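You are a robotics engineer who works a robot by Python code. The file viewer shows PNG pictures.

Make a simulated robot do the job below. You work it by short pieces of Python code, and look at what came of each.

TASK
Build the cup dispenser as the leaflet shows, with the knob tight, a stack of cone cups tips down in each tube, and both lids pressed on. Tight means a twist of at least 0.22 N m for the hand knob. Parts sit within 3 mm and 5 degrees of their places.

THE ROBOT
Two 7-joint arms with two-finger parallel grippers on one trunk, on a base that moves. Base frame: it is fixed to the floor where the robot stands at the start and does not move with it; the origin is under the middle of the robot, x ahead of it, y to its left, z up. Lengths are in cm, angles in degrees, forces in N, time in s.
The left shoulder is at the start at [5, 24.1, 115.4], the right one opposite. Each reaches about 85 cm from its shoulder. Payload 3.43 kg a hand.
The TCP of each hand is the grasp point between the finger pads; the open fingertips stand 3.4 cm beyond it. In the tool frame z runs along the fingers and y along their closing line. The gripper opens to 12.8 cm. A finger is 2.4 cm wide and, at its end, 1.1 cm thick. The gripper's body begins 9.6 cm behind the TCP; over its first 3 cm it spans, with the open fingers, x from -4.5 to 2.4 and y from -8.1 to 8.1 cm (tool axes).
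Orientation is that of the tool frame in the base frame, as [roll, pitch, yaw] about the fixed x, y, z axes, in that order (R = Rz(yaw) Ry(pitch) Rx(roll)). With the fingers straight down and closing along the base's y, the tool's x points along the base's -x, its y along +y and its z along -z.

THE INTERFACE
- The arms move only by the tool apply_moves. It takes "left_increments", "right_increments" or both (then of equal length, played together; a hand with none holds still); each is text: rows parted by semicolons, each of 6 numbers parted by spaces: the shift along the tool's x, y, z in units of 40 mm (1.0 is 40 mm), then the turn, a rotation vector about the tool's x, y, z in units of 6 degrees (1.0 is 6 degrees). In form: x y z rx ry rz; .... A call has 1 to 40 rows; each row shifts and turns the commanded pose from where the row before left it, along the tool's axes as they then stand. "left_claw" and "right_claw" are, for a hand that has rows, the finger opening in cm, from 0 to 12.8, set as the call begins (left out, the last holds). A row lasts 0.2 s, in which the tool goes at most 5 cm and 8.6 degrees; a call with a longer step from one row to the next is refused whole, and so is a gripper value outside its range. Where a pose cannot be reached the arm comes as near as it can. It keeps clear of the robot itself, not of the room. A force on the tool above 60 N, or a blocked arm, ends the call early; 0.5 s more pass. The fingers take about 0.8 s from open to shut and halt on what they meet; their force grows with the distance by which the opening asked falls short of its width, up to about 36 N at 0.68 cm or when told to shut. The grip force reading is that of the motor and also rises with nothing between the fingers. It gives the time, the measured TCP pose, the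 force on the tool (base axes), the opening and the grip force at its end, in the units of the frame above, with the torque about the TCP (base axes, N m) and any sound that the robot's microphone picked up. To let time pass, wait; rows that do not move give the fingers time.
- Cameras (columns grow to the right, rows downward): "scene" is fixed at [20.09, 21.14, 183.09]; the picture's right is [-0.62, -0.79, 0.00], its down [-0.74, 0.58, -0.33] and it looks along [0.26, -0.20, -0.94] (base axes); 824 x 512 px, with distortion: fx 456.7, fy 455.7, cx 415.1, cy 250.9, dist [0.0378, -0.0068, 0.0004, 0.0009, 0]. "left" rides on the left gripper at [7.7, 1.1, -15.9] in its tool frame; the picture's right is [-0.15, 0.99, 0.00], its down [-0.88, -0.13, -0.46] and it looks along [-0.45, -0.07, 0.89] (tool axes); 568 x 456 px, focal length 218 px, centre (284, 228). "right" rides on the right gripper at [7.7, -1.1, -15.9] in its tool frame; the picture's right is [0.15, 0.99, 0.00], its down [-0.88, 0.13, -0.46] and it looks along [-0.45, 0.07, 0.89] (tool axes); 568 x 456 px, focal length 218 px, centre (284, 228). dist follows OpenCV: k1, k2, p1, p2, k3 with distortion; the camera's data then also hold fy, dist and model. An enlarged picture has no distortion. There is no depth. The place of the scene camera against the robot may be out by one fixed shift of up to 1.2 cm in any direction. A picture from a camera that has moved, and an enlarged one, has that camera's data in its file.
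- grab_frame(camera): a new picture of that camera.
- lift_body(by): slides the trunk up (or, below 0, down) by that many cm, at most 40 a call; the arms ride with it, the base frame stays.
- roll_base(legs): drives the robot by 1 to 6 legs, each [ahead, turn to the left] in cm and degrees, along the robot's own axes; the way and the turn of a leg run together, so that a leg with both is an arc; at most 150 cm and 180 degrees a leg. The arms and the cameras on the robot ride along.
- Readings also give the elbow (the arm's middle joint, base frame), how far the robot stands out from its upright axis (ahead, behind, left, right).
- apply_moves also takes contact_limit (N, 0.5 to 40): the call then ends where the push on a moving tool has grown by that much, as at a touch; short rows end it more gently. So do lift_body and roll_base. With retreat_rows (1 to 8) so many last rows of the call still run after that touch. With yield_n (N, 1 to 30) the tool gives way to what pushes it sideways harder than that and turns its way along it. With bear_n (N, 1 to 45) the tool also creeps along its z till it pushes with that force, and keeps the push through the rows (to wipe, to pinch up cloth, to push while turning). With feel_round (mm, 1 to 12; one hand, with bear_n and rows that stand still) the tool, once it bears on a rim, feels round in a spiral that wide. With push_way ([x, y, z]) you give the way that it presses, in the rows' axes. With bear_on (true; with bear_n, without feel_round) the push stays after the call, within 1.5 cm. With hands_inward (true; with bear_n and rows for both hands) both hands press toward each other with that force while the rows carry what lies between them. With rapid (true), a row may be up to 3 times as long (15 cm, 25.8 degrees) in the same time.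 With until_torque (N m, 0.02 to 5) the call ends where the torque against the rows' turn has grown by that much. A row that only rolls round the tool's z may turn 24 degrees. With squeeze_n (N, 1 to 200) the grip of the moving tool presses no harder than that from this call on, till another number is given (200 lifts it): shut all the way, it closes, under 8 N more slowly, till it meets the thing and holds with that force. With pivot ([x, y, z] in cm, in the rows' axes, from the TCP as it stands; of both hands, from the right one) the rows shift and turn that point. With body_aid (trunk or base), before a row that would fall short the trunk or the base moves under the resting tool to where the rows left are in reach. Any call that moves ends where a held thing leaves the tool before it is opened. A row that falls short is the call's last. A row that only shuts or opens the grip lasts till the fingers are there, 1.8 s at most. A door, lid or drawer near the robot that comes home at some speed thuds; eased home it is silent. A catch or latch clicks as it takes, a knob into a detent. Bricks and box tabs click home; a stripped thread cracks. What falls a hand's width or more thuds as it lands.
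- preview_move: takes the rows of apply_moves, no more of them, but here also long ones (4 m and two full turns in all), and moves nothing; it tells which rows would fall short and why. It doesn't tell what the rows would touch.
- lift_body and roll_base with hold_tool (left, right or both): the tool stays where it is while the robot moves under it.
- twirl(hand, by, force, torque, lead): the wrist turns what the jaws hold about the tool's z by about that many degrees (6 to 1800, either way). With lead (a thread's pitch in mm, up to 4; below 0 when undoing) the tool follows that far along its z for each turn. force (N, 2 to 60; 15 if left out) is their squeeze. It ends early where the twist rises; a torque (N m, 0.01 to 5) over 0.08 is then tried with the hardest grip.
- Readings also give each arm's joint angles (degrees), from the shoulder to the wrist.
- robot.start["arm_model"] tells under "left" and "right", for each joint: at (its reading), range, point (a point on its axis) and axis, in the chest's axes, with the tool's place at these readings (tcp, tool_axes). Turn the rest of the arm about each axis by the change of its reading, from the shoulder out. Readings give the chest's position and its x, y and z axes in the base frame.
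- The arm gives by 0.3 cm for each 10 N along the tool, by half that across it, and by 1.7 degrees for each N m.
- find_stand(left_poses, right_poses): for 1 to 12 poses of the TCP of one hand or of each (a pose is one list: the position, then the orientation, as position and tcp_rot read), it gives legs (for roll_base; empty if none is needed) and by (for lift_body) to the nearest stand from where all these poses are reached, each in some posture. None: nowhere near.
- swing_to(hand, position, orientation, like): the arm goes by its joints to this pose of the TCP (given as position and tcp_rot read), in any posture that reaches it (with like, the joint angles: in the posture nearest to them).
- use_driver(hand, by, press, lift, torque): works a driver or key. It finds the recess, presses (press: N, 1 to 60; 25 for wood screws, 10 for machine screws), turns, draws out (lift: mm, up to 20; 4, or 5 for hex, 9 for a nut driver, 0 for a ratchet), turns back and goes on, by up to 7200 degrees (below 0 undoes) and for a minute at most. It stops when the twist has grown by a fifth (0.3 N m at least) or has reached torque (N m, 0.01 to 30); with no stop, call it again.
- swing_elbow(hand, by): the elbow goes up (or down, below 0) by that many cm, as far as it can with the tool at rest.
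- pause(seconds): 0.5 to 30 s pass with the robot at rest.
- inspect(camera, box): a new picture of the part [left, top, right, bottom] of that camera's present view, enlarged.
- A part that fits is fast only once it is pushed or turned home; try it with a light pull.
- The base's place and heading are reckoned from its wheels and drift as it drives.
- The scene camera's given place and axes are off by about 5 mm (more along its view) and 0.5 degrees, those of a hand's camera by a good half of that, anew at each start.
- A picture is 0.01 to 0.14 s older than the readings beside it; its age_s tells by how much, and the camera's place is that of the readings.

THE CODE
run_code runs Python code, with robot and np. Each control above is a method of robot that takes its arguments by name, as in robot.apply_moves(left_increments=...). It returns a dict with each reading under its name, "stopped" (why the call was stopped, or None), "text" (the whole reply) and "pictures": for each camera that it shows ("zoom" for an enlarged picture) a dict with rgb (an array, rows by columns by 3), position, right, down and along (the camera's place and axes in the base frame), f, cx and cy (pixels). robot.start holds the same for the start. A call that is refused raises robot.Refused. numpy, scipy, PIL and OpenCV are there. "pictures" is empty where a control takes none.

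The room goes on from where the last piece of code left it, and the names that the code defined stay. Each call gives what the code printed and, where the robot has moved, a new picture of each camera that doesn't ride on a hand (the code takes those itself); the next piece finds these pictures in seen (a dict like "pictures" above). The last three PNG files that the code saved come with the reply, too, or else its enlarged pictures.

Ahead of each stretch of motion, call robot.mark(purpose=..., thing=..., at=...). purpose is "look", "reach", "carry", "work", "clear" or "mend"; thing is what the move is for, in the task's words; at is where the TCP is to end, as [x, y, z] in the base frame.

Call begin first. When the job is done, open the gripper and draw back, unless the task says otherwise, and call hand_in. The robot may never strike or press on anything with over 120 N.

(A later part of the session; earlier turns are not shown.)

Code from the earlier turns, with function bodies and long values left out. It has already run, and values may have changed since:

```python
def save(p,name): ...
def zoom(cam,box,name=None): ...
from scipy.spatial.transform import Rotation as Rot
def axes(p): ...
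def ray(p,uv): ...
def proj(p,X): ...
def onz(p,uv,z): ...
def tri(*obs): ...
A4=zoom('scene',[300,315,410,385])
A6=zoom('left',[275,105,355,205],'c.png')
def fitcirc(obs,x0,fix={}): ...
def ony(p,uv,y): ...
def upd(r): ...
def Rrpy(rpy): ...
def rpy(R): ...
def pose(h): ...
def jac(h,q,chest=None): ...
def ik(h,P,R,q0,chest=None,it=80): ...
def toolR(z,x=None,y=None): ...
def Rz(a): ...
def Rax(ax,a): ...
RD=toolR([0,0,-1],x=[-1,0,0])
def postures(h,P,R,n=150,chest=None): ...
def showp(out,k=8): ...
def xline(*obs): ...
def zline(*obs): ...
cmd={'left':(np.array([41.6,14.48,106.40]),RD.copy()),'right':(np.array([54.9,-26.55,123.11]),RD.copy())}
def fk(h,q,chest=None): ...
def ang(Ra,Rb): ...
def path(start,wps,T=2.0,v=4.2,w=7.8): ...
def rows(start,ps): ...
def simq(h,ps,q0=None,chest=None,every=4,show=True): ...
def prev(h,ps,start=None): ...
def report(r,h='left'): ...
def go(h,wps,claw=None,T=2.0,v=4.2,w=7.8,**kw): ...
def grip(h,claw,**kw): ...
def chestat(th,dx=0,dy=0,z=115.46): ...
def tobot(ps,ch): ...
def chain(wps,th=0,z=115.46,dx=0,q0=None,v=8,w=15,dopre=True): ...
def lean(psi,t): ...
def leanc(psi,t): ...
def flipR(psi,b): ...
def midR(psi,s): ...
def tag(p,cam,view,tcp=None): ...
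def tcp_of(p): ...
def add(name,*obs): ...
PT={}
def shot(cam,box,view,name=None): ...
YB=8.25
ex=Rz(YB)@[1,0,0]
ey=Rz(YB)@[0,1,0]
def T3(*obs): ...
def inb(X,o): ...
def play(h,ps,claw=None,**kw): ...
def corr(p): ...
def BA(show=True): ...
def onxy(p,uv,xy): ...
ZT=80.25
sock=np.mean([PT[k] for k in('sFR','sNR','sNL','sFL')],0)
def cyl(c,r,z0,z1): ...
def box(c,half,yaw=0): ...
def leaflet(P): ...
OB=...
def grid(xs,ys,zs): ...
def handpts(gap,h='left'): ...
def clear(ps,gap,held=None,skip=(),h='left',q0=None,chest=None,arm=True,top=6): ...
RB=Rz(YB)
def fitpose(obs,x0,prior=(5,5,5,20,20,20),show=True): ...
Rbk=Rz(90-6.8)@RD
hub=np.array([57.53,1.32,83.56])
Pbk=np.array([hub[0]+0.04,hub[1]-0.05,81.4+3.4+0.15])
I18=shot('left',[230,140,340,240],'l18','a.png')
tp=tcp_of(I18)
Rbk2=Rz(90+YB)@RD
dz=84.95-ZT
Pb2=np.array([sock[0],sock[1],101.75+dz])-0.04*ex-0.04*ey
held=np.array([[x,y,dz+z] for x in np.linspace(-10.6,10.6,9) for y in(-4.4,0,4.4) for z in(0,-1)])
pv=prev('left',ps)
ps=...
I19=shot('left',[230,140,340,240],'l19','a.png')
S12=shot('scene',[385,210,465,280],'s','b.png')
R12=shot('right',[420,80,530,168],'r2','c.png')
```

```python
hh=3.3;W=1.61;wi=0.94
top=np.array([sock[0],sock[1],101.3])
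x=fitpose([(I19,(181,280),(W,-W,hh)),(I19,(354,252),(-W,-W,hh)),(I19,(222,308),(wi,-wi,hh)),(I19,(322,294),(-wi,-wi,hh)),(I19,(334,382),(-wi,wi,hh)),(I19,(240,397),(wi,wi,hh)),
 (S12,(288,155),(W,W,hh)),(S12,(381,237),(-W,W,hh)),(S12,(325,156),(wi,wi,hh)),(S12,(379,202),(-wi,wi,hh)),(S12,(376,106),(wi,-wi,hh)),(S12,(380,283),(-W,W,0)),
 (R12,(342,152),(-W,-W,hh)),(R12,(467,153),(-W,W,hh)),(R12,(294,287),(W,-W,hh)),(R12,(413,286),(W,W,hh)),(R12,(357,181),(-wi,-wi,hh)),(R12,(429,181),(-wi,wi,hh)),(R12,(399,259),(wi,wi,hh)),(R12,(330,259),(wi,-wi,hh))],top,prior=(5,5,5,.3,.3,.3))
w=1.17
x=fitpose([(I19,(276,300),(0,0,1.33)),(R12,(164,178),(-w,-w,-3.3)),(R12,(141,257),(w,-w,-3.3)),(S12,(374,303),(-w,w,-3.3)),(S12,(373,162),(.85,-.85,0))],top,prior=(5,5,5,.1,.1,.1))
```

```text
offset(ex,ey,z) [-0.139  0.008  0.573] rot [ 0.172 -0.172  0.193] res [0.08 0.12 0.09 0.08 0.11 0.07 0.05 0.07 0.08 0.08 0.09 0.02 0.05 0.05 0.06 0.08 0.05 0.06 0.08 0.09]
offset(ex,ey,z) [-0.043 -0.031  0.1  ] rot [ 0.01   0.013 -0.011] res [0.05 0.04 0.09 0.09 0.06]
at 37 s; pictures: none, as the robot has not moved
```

```python
p1=Pb2+0.09*ex-0.03*ey;z0=pose('left')[0][2]
robot.mark(purpose='carry',thing='ring bracket',at=list(map(float,p1-[0,0,3.77])))
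r=go('left',[(p1-[0,0,0.15],None,0.2),(p1-[0,0,1.1],None,0.35),(p1-[0,0,4.5],None,0.5)],T=1,contact_limit=14)
print('went',z0-pose('left')[0][2])
I20=shot('left',[230,140,340,240],'l20','a.png')
S13=shot('scene',[385,210,465,280],'s','b.png')
R13=shot('right',[420,80,530,168],'r3','c.png')
```

```text
t 40.3 stopped: stopped in row 12 (left hand): the force on the tool changed by as much as was asked; the commanded pose now lies on the row's line, as far along as the tool got | pos [ 44.28   0.81 102.83] dev [ 0.039 -0.101  0.88 ] 0.27 deg F [-0.1, -0.7, 1.8] T [0.03, 0.01, 0.01] gap 3.18 grip 36.0
  q [112.1, 12.5, -98.1, 87.1, -68.5, 88.2, -9.1] elbow [33.38, 28.73, 126.8] chest [-0.02, 0.13, 115.39]
   left joints allow a turn about the tool's z of : [160.0, -210.0]
   stopped in row 12 (left hand) : the force on the tool changed by as much as was asked; the commanded pose now lies on the row's line, as far along as the tool got
  cmd now [ 44.241   0.911 102.909] fit 0.16
went 3.510000000000005
at 40 s; pictures: scene, a.png, b.png, c.png
```

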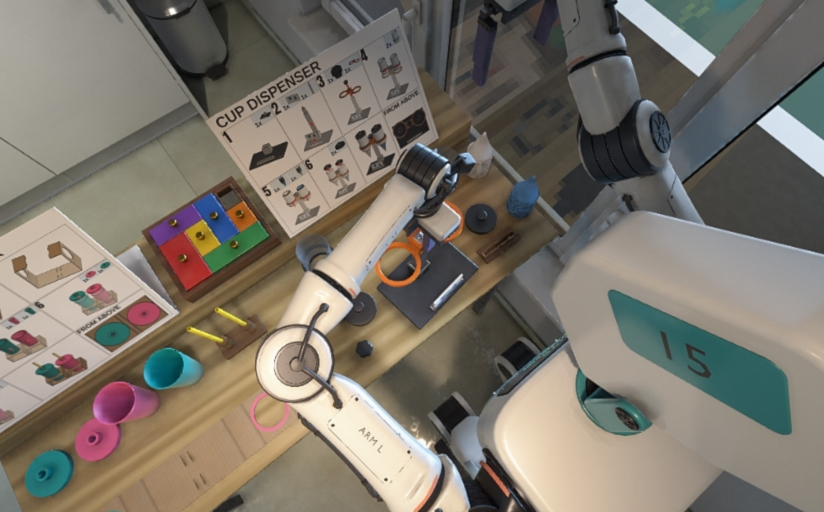

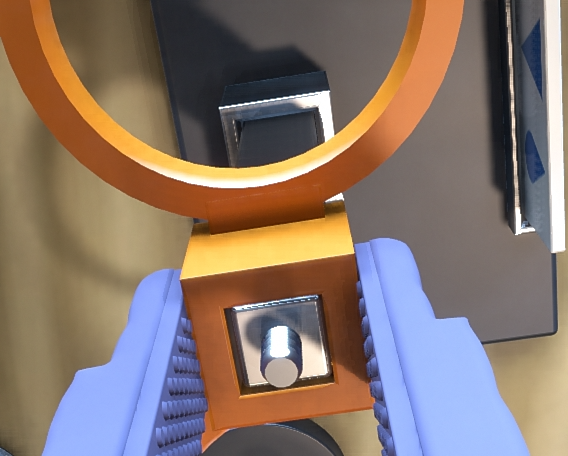

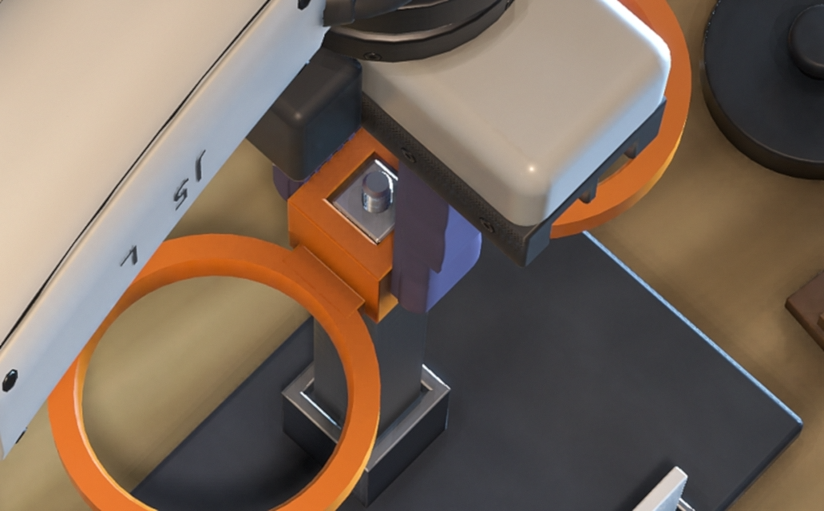

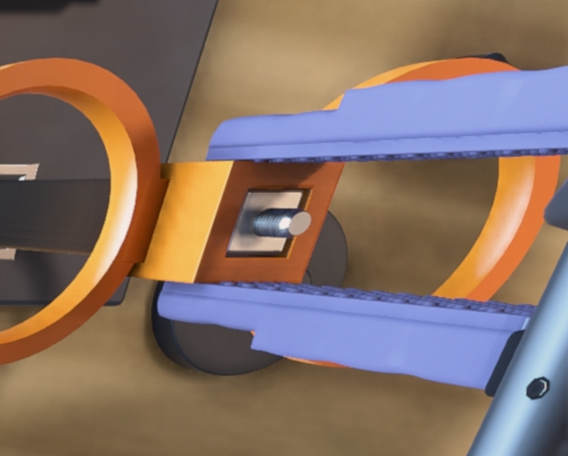

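```python
K0=shot('scene',[345,333,385,363],'s','a.png')
c=corr(A6);kz=82.75
L=np.array([onz(c,uv,kz) for uv in[(308,60),(353,71),(368,121),(329,169),(284,160),(266,106)]])
kc=L.mean(0);print(kc,np.linalg.norm((L-kc)[:,:2],axis=1),np.degrees(np.arctan2(L[:,1]-kc[1],L[:,0]-kc[0]))%60)
c=corr(A4)
L=np.array([onz(c,uv,kz) for uv in[(497,183),(542,232),(521,294),(462,310),(415,259),(435,198)]])
kc=L.mean(0);print(kc,np.linalg.norm((L-kc)[:,:2],axis=1),np.degrees(np.arctan2(L[:,1]-kc[1],L[:,0]-kc[0]))%60)
```

```text
[36.929 21.64  82.75 ] [1.867 1.842 1.858 1.92  1.901 1.937] [ 7.    13.251 15.496  8.523 14.688 12.395]
[36.913 21.616 82.75 ] [1.902 1.902 1.906 1.906 1.903 1.942] [7.549 4.302 4.905 9.33  3.746 6.002]
at 40 s; pictures: a.png
```

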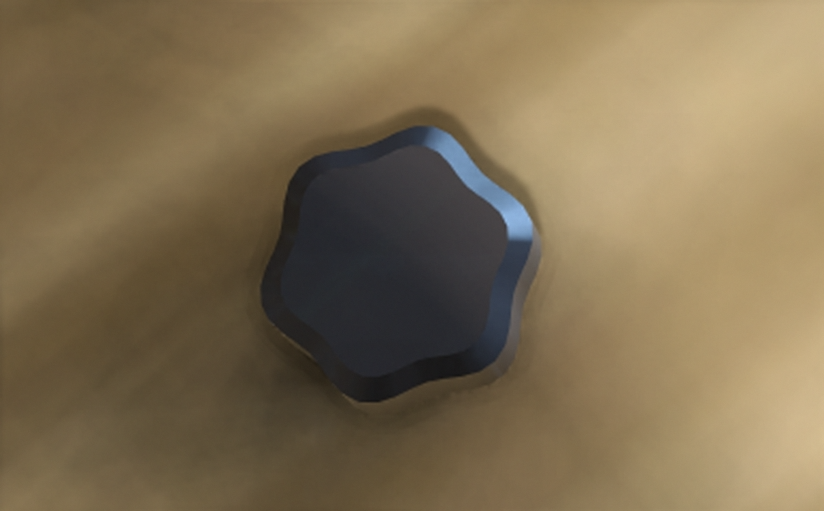

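```python
del OB['bracket']
ringL=sock+6.22*ey;ringR=sock-6.22*ey
OB['ringL']=cyl(ringL,4.4,98,99.1);OB['ringR']=cyl(ringR,4.4,98,99.1)
Rk=Rz(68)@RD;Pk=np.array([36.92,21.63,81.15+3.4+0.1])
p0=cmd['left'][0].copy()
ps=path(cmd['left'],[(p0+[0,0,5.5],None,3),(np.array([37.5,20,106]),Rk),(Pk+[0,0,12],Rk),(Pk+[0,0,3.5],Rk,3)],T=1.8)
Q=clear(ps[2:],5.2,top=6);pv=prev('left',ps);print(pv)
robot.mark(purpose='clear',thing='ring bracket',at=list(map(float,p0+[0,0,5.5])))
r=grip('left',5.2)
robot.mark(purpose='reach',thing='hand knob',at=list(map(float,Pk)))
r=play('left',ps)
I21=shot('left',[225,140,345,240],'l21','a.png')
S14=shot('scene',[370,195,470,275],'s','b.png')
R14=shot('right',[420,80,530,168],'r4','c.png')
print(tcp_of(I21)[0])
```

```text
rows 12 [(('finger', 'knob'), (1.8, 11)), (('finger', 'post'), (2.2, 0)), (('finger', 'lidL'), (3.6, 11)), (('finger', 'ringL'), (4.4, 3)), (('finger', 'table'), (4.5, 11)), (('finger', 'lidLk'), (4.7, 11))]
every row is in reach
t 41.0 stopped: None | pos [ 44.27   0.88 102.67] dev [ 0.029 -0.031 -0.239] 0.21 deg F [0.3, 0.2, 0.2] T [0.02, -0.01, -0.02] gap 5.2 grip 0.0
  q [112.0, 12.5, -98.2, 87.2, -68.6, 88.1, -9.1] elbow [33.73, 29.25, 126.41] chest [-0.01, 0.13, 115.4]
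   left_mean force : [-0.37, 0.22, 0.66]
   right_mean force : [-0.1, 0.11, 0.17]
   left joints allow a turn about the tool's z of : [160.0, -210.0]
t 44.2 stopped: None | pos [36.98 21.44 87.94] dev [ 0.06 -0.19 -0.21] 0.22 deg F [0.1, -0.4, 0.3] T [0.05, 0.03, -0.02] gap 5.2 grip 0.0
  q [95.6, 54.6, -104.8, 123.4, -92.9, 79.8, -43.2] elbow [24.72, 48.37, 117.22] chest [-0.09, -0.01, 115.73]
   left joints allow a turn about the tool's z of : [120.0, -210.0]
[36.858 21.644 88.169]
at 44 s; pictures: scene, a.png, b.png, c.png
```

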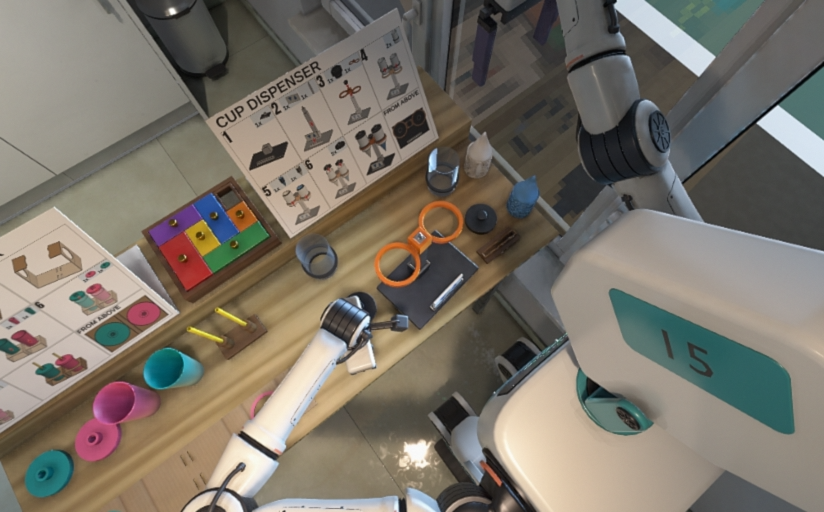

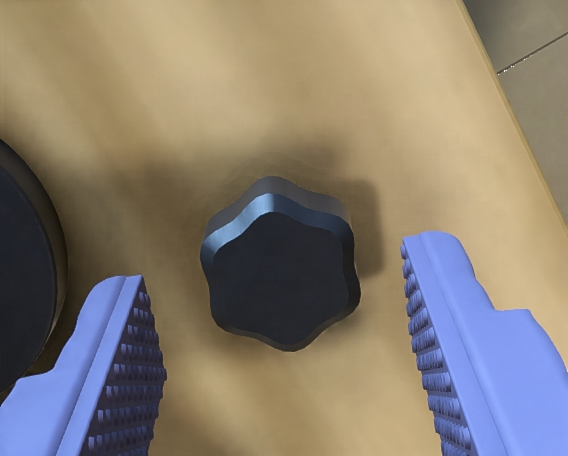

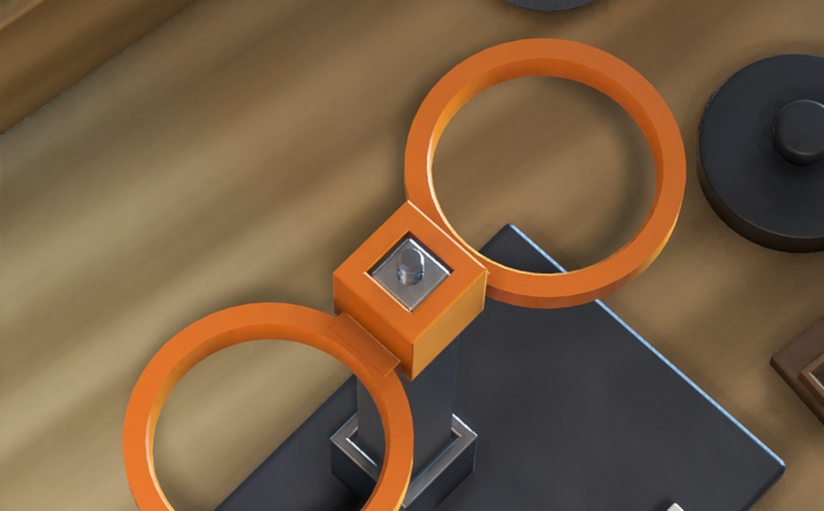

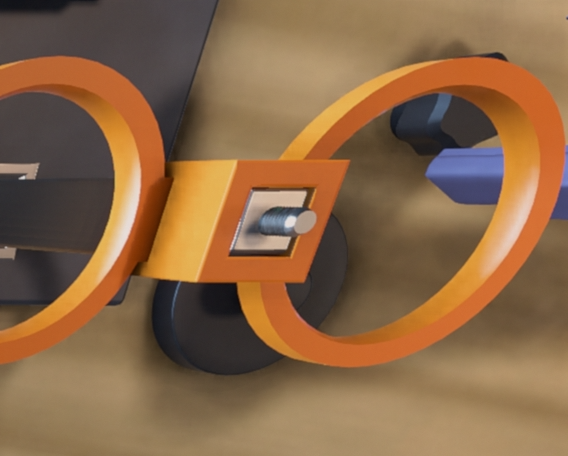

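```python
c=corr(I21);L=np.array([onz(c,uv,82.96) for uv in[(272,211),(336,231),(348,298),(290,344),(224,322),(215,257)]]);kc=L.mean(0)
tp=tcp_of(I21)
print(kc,np.linalg.norm((L-kc)[:,:2],axis=1),np.degrees(np.arctan2(L[:,1]-kc[1],L[:,0]-kc[0]))%60)
rel=tp[1].T@(kc-tp[0]);print('rel tool',rel)
print('stud',T3((S14,(411,259)),(R14,(305,221))))
for n,o in [('NL',[(S14,(414,340)),(R14,(350,160))]),('NR',[(S14,(487,269)),(R14,(236,160))]),('FR',[(S14,(409,201)),(R14,(197,282))]),('FL',[(S14,(333,273)),(R14,(305,282))])]:
    X,e=T3(*o);print(n,inb(X,sock),e)
Pk=Pk+Rk@np.array([rel[0],rel[1],0])*0.7
robot.mark(purpose='reach',thing='hand knob',at=list(map(float,Pk)))
r=go('left',[(Pk,Rk)],v=2.0,T=1.5)
r=grip('left',0.0)
I22=shot('left',[230,160,340,260],'l22','a.png')
tp=tcp_of(I22);print(tp[0],pose('left')[0],Pk)
```

```text
[36.837 21.605 82.96 ] [1.566 1.642 1.604 1.634 1.685 1.551] [ 6.721 11.836 12.439  7.306  8.848 10.747]
rel tool [ 0.051 -0.008  5.208]
stud (array([ 44.097,   1.   , 102.771]), [0.06, 0.06])
NL [ -1.646   1.529 101.711] [0.06, 0.06]
NR [ -1.632  -1.659 101.581] [0.06, 0.06]
FR [  1.591  -1.616 101.613] [0.03, 0.03]
FL [  1.596   1.646 101.624] [0.05, 0.05]
t 45.3 stopped: None | pos [36.88 21.56 84.55] dev [-0.032 -0.035 -0.1  ] 0.22 deg F [-0.3, 0.4, -0.2] T [-0.01, 0.04, -0.01] gap 5.2 grip 0.1
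  q [91.4, 53.8, -106.8, 122.3, -97.8, 76.5, -42.5] elbow [24.88, 47.95, 115.4] chest [-0.09, -0.01, 115.73]
   left joints allow a turn about the tool's z of : [130.0, -210.0]
t 46.3 stopped: None | pos [36.89 21.56 84.56] dev [-0.022 -0.035 -0.09 ] 0.20 deg F [0.2, -0.4, 0.9] T [0.0, 0.0, -0.02] gap 3.54 grip 36.3
  q [91.4, 53.8, -106.8, 122.4, -97.8, 76.5, -42.5] elbow [24.88, 47.95, 115.4] chest [-0.09, -0.01, 115.73]
   left_mean force : [-0.16, 0.0, -0.05]
   right_mean force : [0.05, 0.1, -0.07]
   left joints allow a turn about the tool's z of : [130.0, -210.0]
[36.915 21.65  84.674] [36.89 21.56 84.56] [36.912 21.595 84.65 ]
at 46 s; pictures: scene, a.png
```

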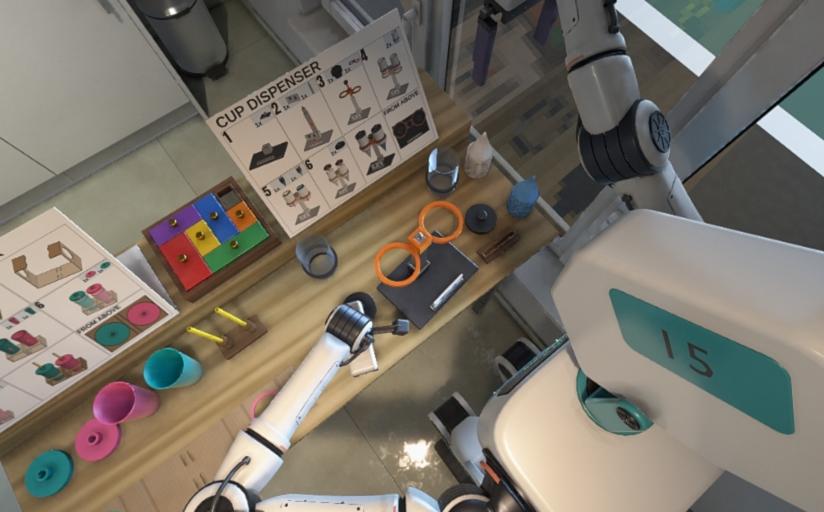

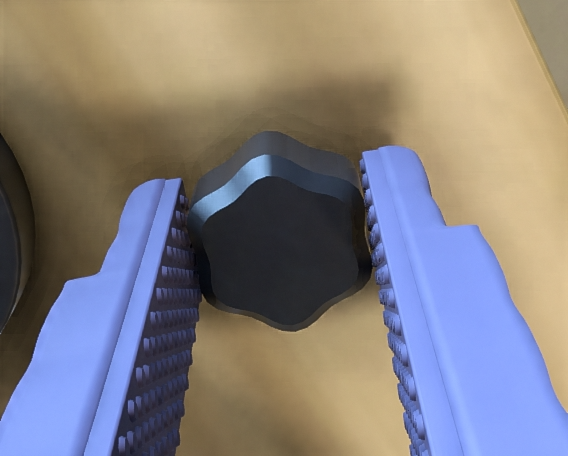

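```python
c=corr(I22);L=np.array([onz(c,uv,82.96) for uv in[(271,177),(346,200),(358,276),(290,325),(215,299),(204,225)]]);kc=L.mean(0);print('rel',tp[1].T@(kc-tp[0]))
Rk2=Rz(98.25)@RD
Pk2=np.array([44.17,0.98,103.2+4.4])
held=grid([-1.9,1.9],[-1.9,1.9],[1.6,4.4])
ps=path(cmd['left'],[(Pk+[0,0,3],Rk,3),(np.array([38,18,106.5]),Rz(15)@Rk),(Pk2+[0,0,1.8],Rk2),(Pk2,Rk2,1.2)],T=1.8)
Q=clear(ps[1:],3.54,held,skip=('knob',),top=6);pv=prev('left',ps);print(pv)
robot.mark(purpose='carry',thing='hand knob',at=list(map(float,Pk2-[0,0,1.0])))
r=play('left',ps)
I23=shot('left',[230,140,340,260],'l23','a.png')
S15=shot('scene',[390,205,450,260],'s','b.png')
R15=shot('right',[455,85,550,161],'r5','c.png')
print(tcp_of(I23)[0],Pk2)
```

```text
rel [ 0.008 -0.018  1.714]
rows 13 [(('held', 'post'), (1.2, 12)), (('finger', 'post'), (1.8, 12)), (('held', 'table'), (3.4, 0)), (('held', 'ringL'), (3.8, 6)), (('finger', 'lidL'), (3.9, 0)), (('held', 'lidL'), (4.0, 0))]
every row is in reach
t 49.5 stopped: None | pos [ 44.18   0.87 107.35] dev [ 0.01 -0.11 -0.25] 0.23 deg F [0.4, 0.3, -0.6] T [0.0, -0.04, 0.0] gap 3.54 grip 36.5
  q [115.0, 11.9, -94.4, 83.7, -66.0, 93.6, -10.1] elbow [33.03, 28.53, 128.4] chest [0.04, -0.08, 115.3]
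   left joints allow a turn about the tool's z of : [160.0, -210.0]
[ 44.01    0.911 107.446] [ 44.17   0.98 107.6 ]
at 50 s; pictures: scene, a.png, b.png, c.png
```

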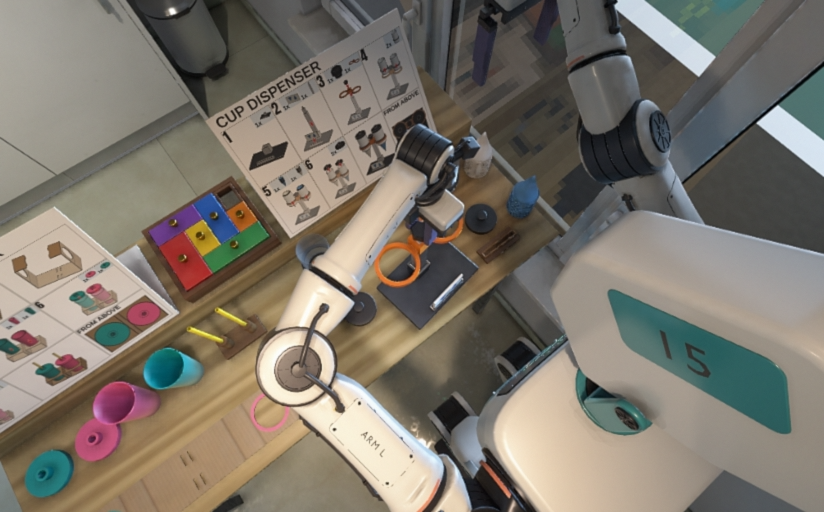

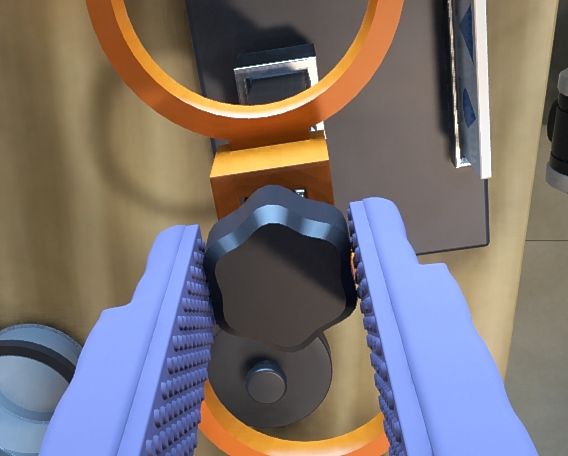

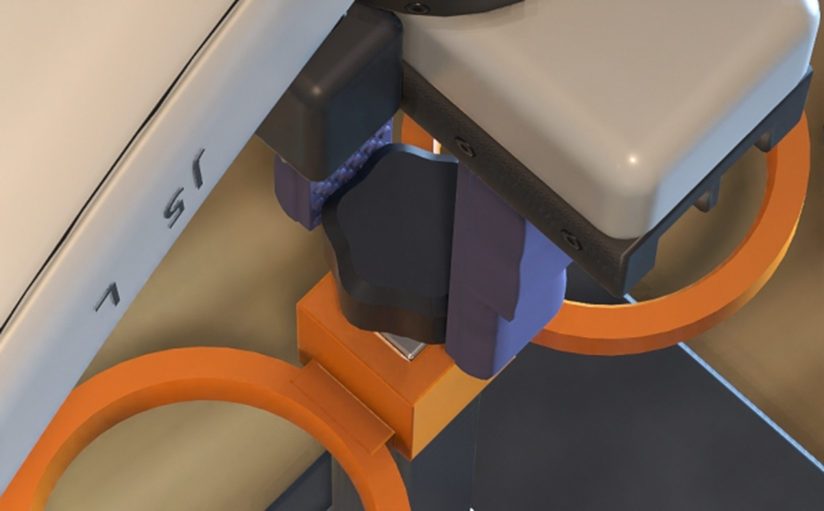

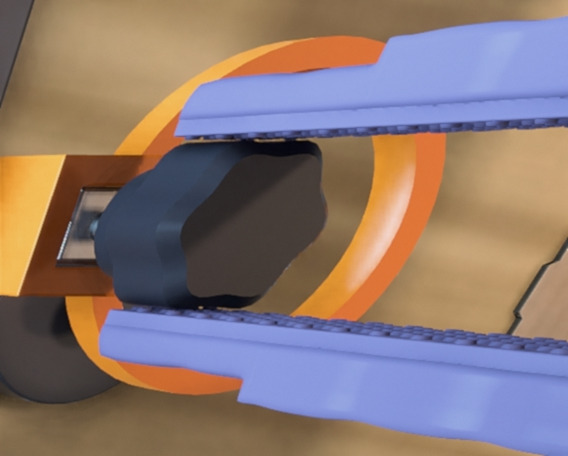

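```python
top=np.array([sock[0],sock[1],101.5]);W=1.61;wi=0.94
xh=fitpose([(I23,(212,178),(W,-W,0)),(I23,(329,161),(-W,-W,0)),(S15,(297,303),(W,W,0)),(S15,(413,405),(-W,W,0)),(R15,(66,155),(-W,-W,0)),(R15,(19,296),(W,-W,0)),(R15,(82,187),(-wi,-wi,0)),(R15,(56,266),(wi,-wi,0))],top,prior=(5,5,5,.1,.1,.2))
rl=1.6
def lobe(a):return (rl*np.cos(np.radians(a)),rl*np.sin(np.radians(a)),0)
xk=fitpose([(I23,(273,223),lobe(-90)),(I23,(336,243),lobe(-150)),(I23,(347,306),lobe(150)),(I23,(289,347),lobe(90)),(I23,(226,325),lobe(30)),(I23,(217,263),lobe(-30)),
(R15,(182,238),lobe(-90)),(R15,(240,157),lobe(-150)),(R15,(314,156),lobe(150)),(R15,(325,213),lobe(90)),(R15,(258,296),lobe(30)),(R15,(193,294),lobe(-30)),(S15,(337,212),lobe(30)),(S15,(396,152),lobe(-30)),(S15,(357,282),lobe(90))],top,prior=(5,5,50,.1,.1,3))
print(xk-xh)
tp=tcp_of(I23);print((tp[0]+tp[1]@[0,0,1.7]-top)@RB)
```

```text
offset(ex,ey,z) [-0.042 -0.02   0.111] rot [ 0.01  -0.004 -0.125] res [0.06 0.03 0.1  0.06 0.04 0.   0.02 0.06]
offset(ex,ey,z) [-0.155 -0.06   4.368] rot [-0.022 -0.007  1.79 ] res [0.1  0.06 0.08 0.09 0.1  0.07 0.2  0.05 0.03 0.27 0.05 0.06 0.09 0.07 0.19]
[-0.113 -0.04   4.257 -0.031 -0.003  1.914]
[-0.174 -0.034  4.247]
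at 50 s; pictures: none, as the robot has not moved
```

```python
p1=Pk2+0.07*ex+0.08*ey;z0=pose('left')[0][2]
robot.mark(purpose='carry',thing='hand knob',at=list(map(float,p1-[0,0,1.0])))
r=go('left',[(p1-[0,0,0.1],None,0.2),(p1-[0,0,1.9],None,0.25)],T=1,contact_limit=5)
print('went',z0-pose('left')[0][2])
I24=shot('left',[230,140,340,260],'l24','a.png')
S16=shot('scene',[390,205,450,260],'s','b.png')
R16=shot('right',[455,85,550,161],'r5','c.png')
```

```text
t 51.6 stopped: stopped in row 8 (left hand): the force on the tool changed by as much as was asked; the commanded pose now lies on the row's line, as far along as the tool got | pos [ 44.3    1.04 106.47] dev [ 0.072 -0.029  0.77 ] 0.23 deg F [0.1, 0.0, -0.7] T [-0.08, 0.0, -0.01] gap 3.54 grip 35.7
  q [114.1, 12.7, -94.8, 84.9, -66.8, 92.6, -9.8] elbow [32.86, 28.97, 127.77] chest [0.03, -0.08, 115.29]
   left joints allow a turn about the tool's z of : [160.0, -210.0]
   stopped in row 8 (left hand) : the force on the tool changed by as much as was asked; the commanded pose now lies on the row's line, as far along as the tool got
  cmd now [ 44.228   1.069 106.551] fit 0.12
went 0.8799999999999955
at 52 s; pictures: scene, a.png, b.png, c.png
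```

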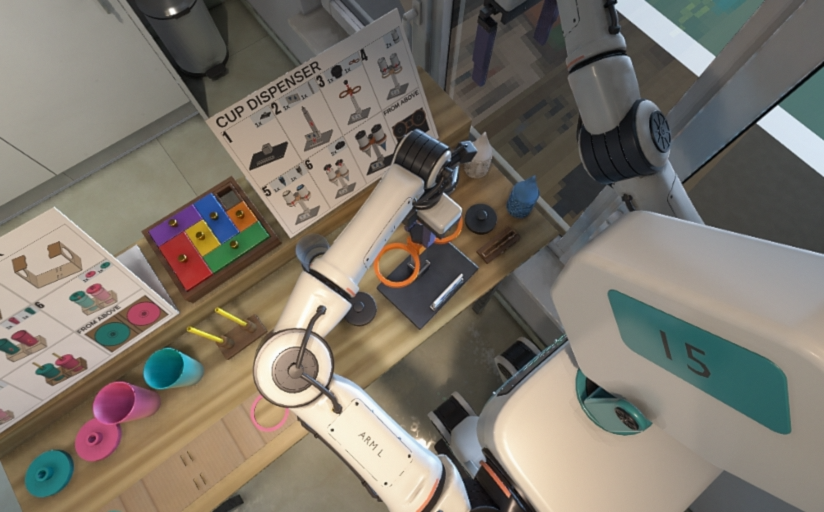

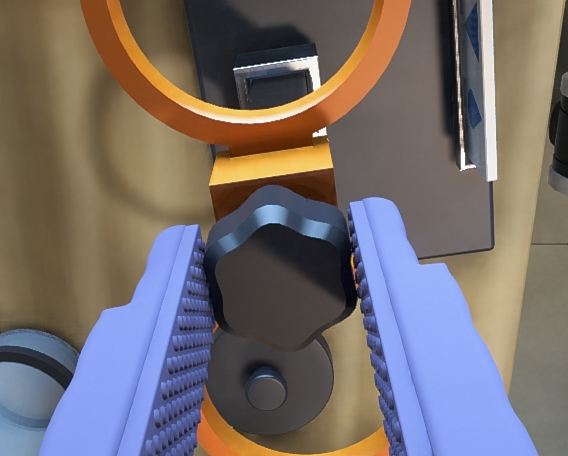

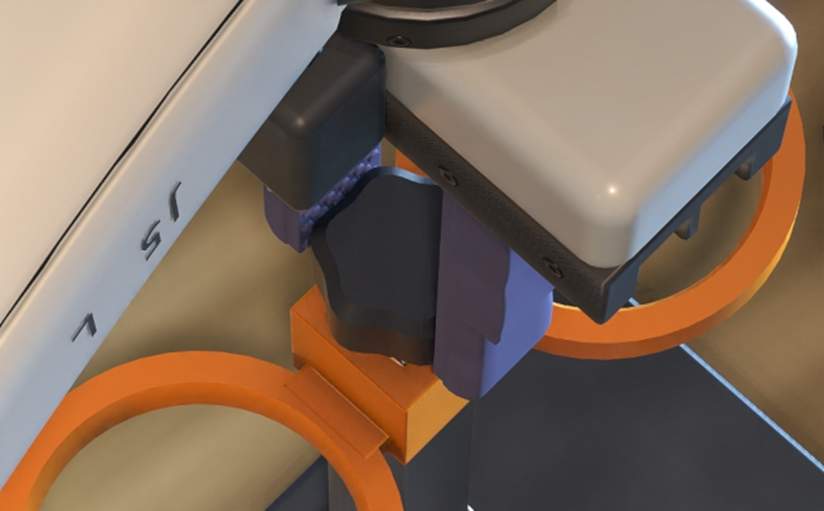

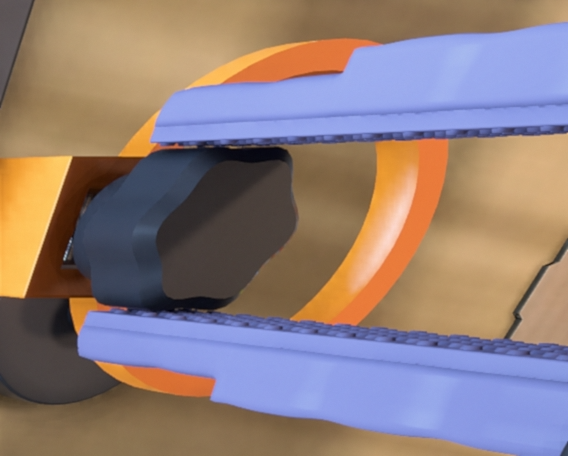

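```python
p0,R0_=cmd['left'];z0=pose('left')[0][2]
robot.mark(purpose='work',thing='hand knob',at=list(map(float,p0-[0,0,0.6])))
p1=p0-0.09*ey
angs=np.cumsum([6,14,20,22,22,22,22,14,8])
ps=[(p1,R0_@Rz(a_)) for a_ in angs]
r=play('left',ps,bear_n=4,until_torque=0.15)
print(r['text']);print('went',z0-pose('left')[0][2])
R17=shot('right',[455,85,550,161],'r5','c.png')
```

```text
t 54.0 stopped: None | pos [ 44.3    1.05 106.4 ] dev [ 0.059  0.07  -0.151] 0.36 deg F [0.1, -0.1, 2.3] T [-0.04, -0.05, 0.02] gap 3.54 grip 36.2
  q [103.0, 12.1, -80.3, 84.8, -78.1, 103.2, -156.8] elbow [35.03, 28.96, 122.37] chest [0.02, -0.06, 115.3]
   left joints allow a turn about the tool's z of : [10.0, -360.0]
time_s: 54.0
left_position: [44.3, 1.05, 106.4]
left_tcp_rot: [-180.0, 0.1, 127.9]
left_wrist_force: [0.1, -0.1, 2.3]
left_ft_torque: [-0.04, -0.05, 0.02]
left_finger_gap: 3.54
left_gripper_force: 36.2
left_joint angles: [103.0, 12.1, -80.3, 84.8, -78.1, 103.2, -156.8]
left_elbow: [35.03, 28.96, 122.37]
right_position: [54.9, -26.52, 123.1]
right_tcp_rot: [179.9, 0.0, 180.0]
right_wrist_force: [0.8, -0.2, 0.5]
right_ft_torque: [-0.03, -0.02, 0.01]
right_finger_gap: 12.8
right_gripper_force: 0.0
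right_joint angles: [129.8, -14.9, 114.7, 38.5, -124.2, -112.2, -21.9]
right_elbow: [28.75, -17.86, 134.19]
left joints allow a turn about the tool's z of: [10.0, -360.0]
trunk travel left (down, up): [-32.5, 7.6]
robot x, y, heading: [-0.08, 0.22, -0.0]
stands out: [59.4, 28.0, 34.8, 34.6]
chest position: [0.02, -0.06, 115.3]
chest axes: [[1.0, 0.0, 0.0002], [0.0, 1.0, -0.0001], [-0.0002, 0.0001, 1.0]]
went 0.06999999999999318
at 54 s; pictures: scene, c.png
```

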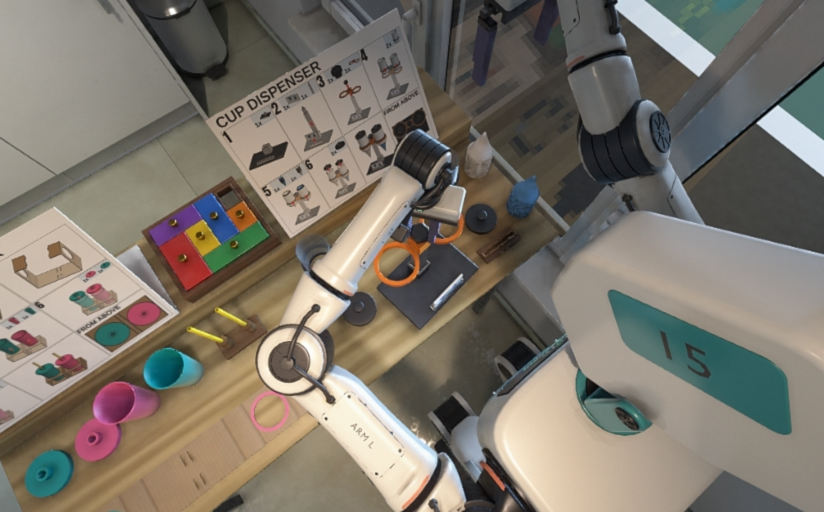

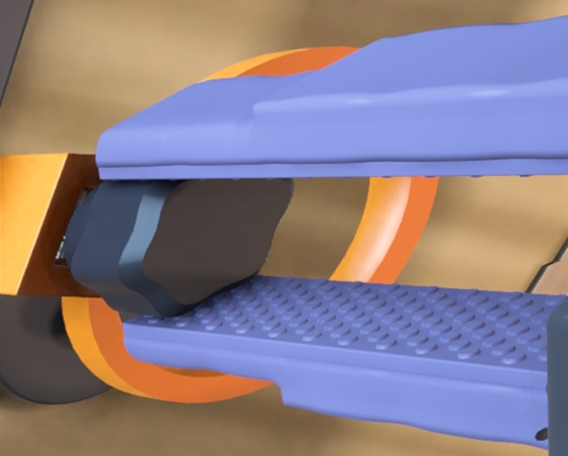

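```python
robot.mark(purpose='work',thing='hand knob',at=[44.24,0.98,105.85])
r=upd(robot.twirl(hand='left',by=1800,force=15,torque=0.07,lead=1.5))
print(r['text'])
cmd['left']=pose('left')
S18=shot('scene',[370,195,490,335],'s','b.png')
R18=shot('right',[440,80,550,168],'r5','c.png')
I25=shot('left',[215,140,355,260],'l25','a.png')
```

```text
time_s: 120.2
left_position: [44.22, 0.83, 106.1]
left_tcp_rot: [179.3, -0.2, 138.1]
left_wrist_force: [0.3, 0.8, -0.2]
left_mean force: [0.13, -0.01, -0.14]
left_ft_torque: [-0.01, 0.02, -0.03]
left_finger_gap: 5.49
left_gripper_force: 0.0
left_joint angles: [97.5, 10.3, -73.6, 84.9, -84.5, 108.7, -145.4]
left_elbow: [35.39, 27.85, 120.34]
right_position: [54.93, -26.53, 123.08]
right_tcp_rot: [179.9, 0.0, 180.0]
right_wrist_force: [0.0, -0.2, -0.5]
right_mean force: [0.15, -0.08, 0.1]
right_ft_torque: [-0.01, 0.0, -0.03]
right_finger_gap: 12.8
right_gripper_force: 0.1
right_joint angles: [129.8, -14.9, 114.7, 38.5, -124.2, -112.2, -21.9]
right_elbow: [28.75, -17.86, 134.19]
trunk travel left (down, up): [-32.5, 7.6]
robot x, y, heading: [-0.08, 0.22, -0.0]
stands out: [59.4, 28.0, 34.2, 34.7]
chest position: [0.04, -0.07, 115.3]
chest axes: [[1.0, 0.0, 0.0], [0.0, 1.0, 0.0], [0.0, 0.0, 1.0]]
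fingers rolled: 890.0
strokes: 6
at 120 s; pictures: scene, b.png, c.png, a.png
```

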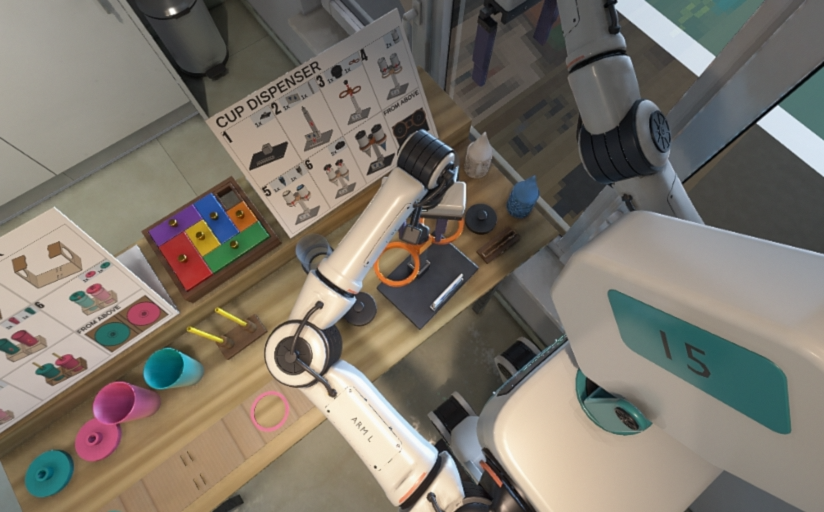

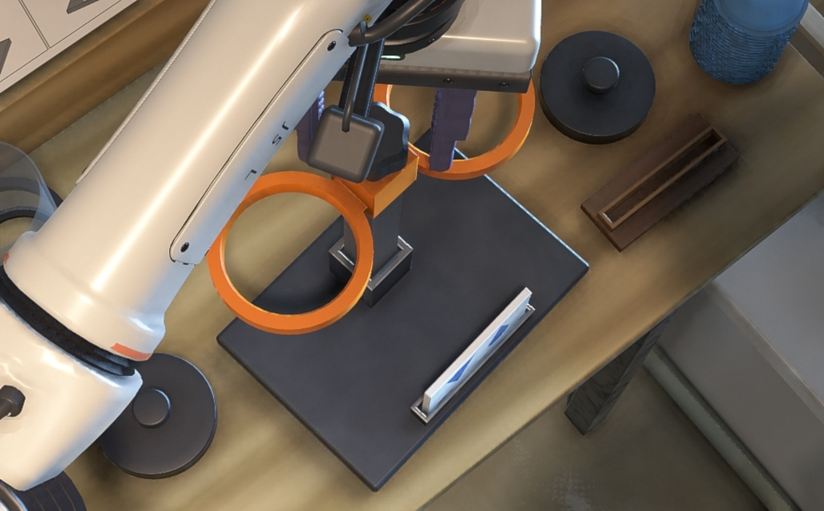

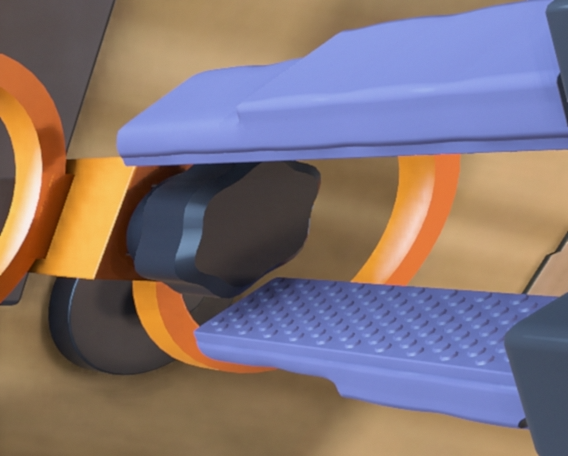

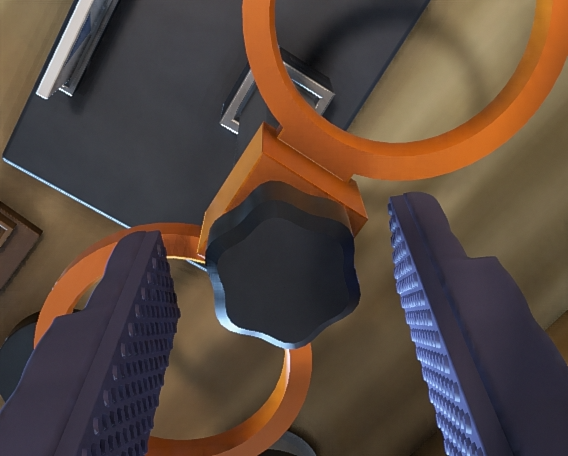

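```python
print('base NR',onz(corr(S18),(589,266),81.3),PT['NR'],'NL',onz(corr(S18),(376,489),81.3),PT['NL'])
tp=tcp_of(I25);print(tp[0],rpy(tp[1]))
c=corr(I25)
for z in(104.2,104.4,104.6):
    L=np.array([onz(c,uv,z) for uv in[(276,218),(338,238),(349,300),(293,342),(228,321),(219,258)]]);kc=L.mean(0)
    print(z,inb(kc,sock),np.linalg.norm((L-kc)[:,:2],axis=1).mean(),np.degrees(np.arctan2(L[:,1]-kc[1],L[:,0]-kc[0]))%60,tp[1].T@(kc-tp[0]))
for n,(p,uvs) in {'I24':(I24,[(273,223),(336,243),(347,306),(289,347),(226,325),(217,263)]),'I25':(I25,[(276,218),(338,238),(349,300),(293,342),(228,321),(219,258)])}.items():
    t,R=tcp_of(p);o,d=ray(corr(p),np.mean(uvs,0));o=R.T@(o-t);d=R.T@d;s=-o[0]/d[0];print(n,'axis crossing in tool',o+s*d)
X,e=T3((I25,(284,279.5)),(R18,(258,222)));print('knob top',inb(X,sock),e)
X,e=T3((I24,(281,284.5)),(R16,(226,230)));print('knob top at first touch',inb(X,sock),e)
X,e=T3((I25,(262,149)),(R18,(232,157)));print('hub NL',inb(X,sock),e)
X,e=T3((I25,(203,216)),(R18,(134,165)));print('hub NR',inb(X,sock),e)
```

```text
base NR [ 35.846 -10.218  81.3  ] [ 35.838 -10.159  81.302] NL [33.     9.319 81.3  ] [32.993  9.317 81.306]
[ 44.193   1.029 105.971] [179.219  -0.116 138.256]
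104.2 [  0.014   0.187 104.2  ] 1.6163121323284741 [16.379 20.172 21.654 17.717 17.726 18.665] [0.102 0.058 1.772]
104.4 [ -0.034   0.258 104.4  ] 1.5980872859543727 [16.379 20.172 21.654 17.717 17.726 18.665] [0.188 0.07  1.572]
104.6 [ -0.082   0.33  104.6  ] 1.5798624395802732 [16.379 20.172 21.654 17.717 17.726 18.665] [0.274 0.082 1.373]
I24 axis crossing in tool [ 0.    -0.016  1.805]
I25 axis crossing in tool [0.    0.044 2.078]
knob top [ -0.096   0.28  104.399] [0.05, 0.05]
knob top at first touch [ -0.064  -0.001 105.205] [0.05, 0.05]
hub NL [ -1.69    1.806 100.815] [0.1, 0.1]
hub NR [ -1.766  -0.694 100.322] [0.19, 0.19]
at 120 s; pictures: none, as the robot has not moved
```

```python
robot.mark(purpose='work',thing='hand knob',at=[44.24,0.98,105.85])
r=upd(robot.twirl(hand='left',by=720,force=15,torque=0.07,lead=1.5))
print({k:v for k,v in r.items() if not k.startswith('right') and k not in('text','pictures')})
cmd['left']=pose('left')
S19=shot('scene',[370,195,490,335],'s','b.png')
R19=shot('right',[440,80,550,168],'r5','c.png')
I26=shot('left',[215,140,355,260],'l26','a.png')
```

```text
{'stopped': 'the twist at the wrist rose to the torque asked for', 'time_s': 167.0, 'left_position': [44.2, 0.88, 105.85], 'left_tcp_rot': [-179.0, 0.5, -82.3], 'left_wrist_force': [0.4, 0.2, 0.0], 'left_mean force': [0.05, -0.22, -0.01], 'left_ft_torque': [0.01, -0.03, 0.07], 'left_finger_gap': 5.49, 'left_gripper_force': 0.1, 'left_joint angles': [100.3, 11.4, -77.7, 85.7, -81.8, 105.2, -6.0], 'left_elbow': [35.48, 28.27, 121.14], 'trunk travel left (down, up)': [-32.5, 7.6], 'robot x, y, heading': [-0.08, 0.22, -0.0], 'stands out': [59.4, 28.0, 34.5, 34.7], 'chest position': [0.04, -0.07, 115.3], 'chest axes': [[1.0, 0.0, 0.0], [0.0, 1.0, 0.0], [0.0, 0.0, 1.0]], 'fingers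 rolled': 364.0, 'strokes': 5}
at 167 s; pictures: scene, b.png, c.png, a.png
```

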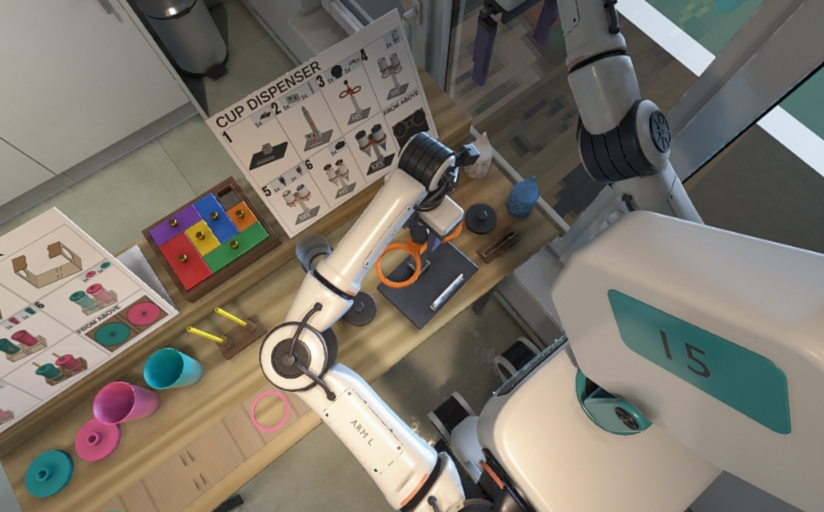

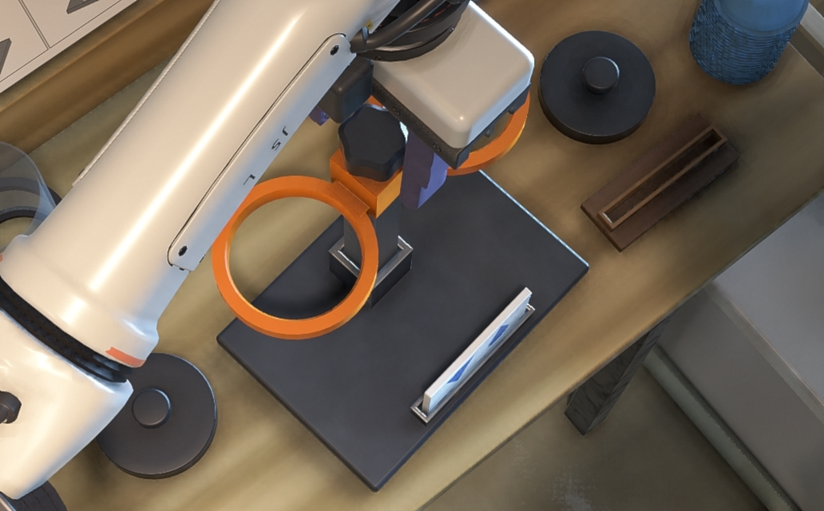

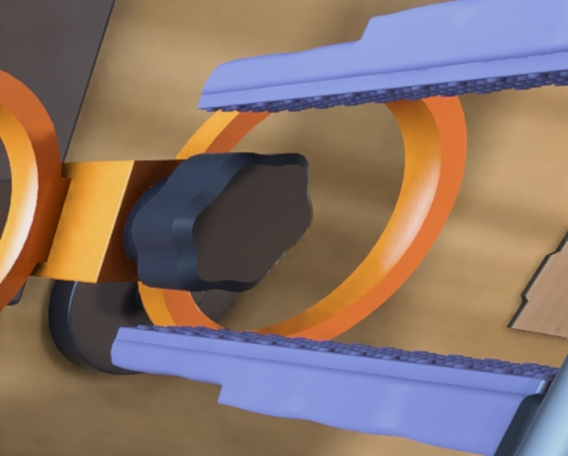

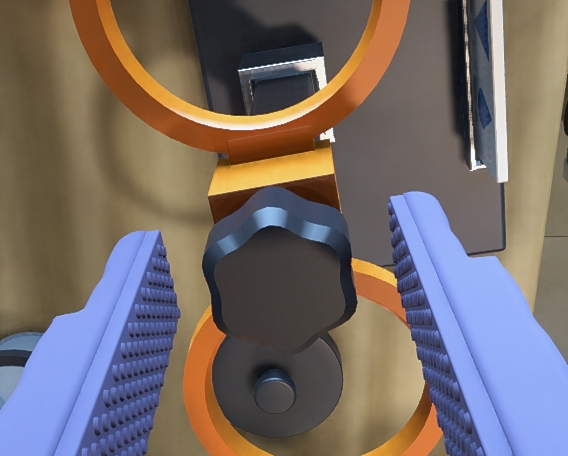

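```python
S20=shot('scene',[365,195,475,295],'s','b.png')
S21=shot('scene',[398,232,442,282],'s','a.png')
for nm,p,pts in [('before',S18,[(207,252),(232,195),(290,170),(348,192),(373,250),(350,305),(290,329),(232,307)]),('now',S19,[(212,256),(237,199),(295,175),(353,197),(378,255),(355,310),(295,334),(237,312)])]:
    f=fitcirc([(corr(p),pts)],[43,7,99.1,4.4],fix={'z':99.1});print(nm,inb(f[0][:3],sock),f[0][3],f[1])
c=corr(I26)
A_=onz(c,(208,194),101.5);B_=onz(c,(334,174),101.5);print(inb(A_,sock),inb(B_,sock),np.degrees(np.arctan2(*(A_-B_)[[1,0]])))
A_=onz(c,(239,69),85.53);B_=onz(c,(324,57),85.53);print(inb(A_,sock),inb(B_,sock),np.degrees(np.arctan2(*(A_-B_)[[1,0]])))
tp=tcp_of(I26);print(tp[0],rpy(tp[1]))
```

```text
before [ 0.221  6.197 99.1  ] 4.395482603042877 0.024
now [-0.154  6.212 99.1  ] 4.393629052691624 0.016
[  1.654  -1.547 101.5  ] [ -1.588  -1.581 101.5  ] 8.835617922455167
[ 1.825 -1.841 85.53 ] [-1.804 -1.771 85.53 ] 7.139445476541913
[ 44.09    1.011 105.93 ] [-178.885    0.409  -82.271]
at 167 s; pictures: b.png, a.png
```

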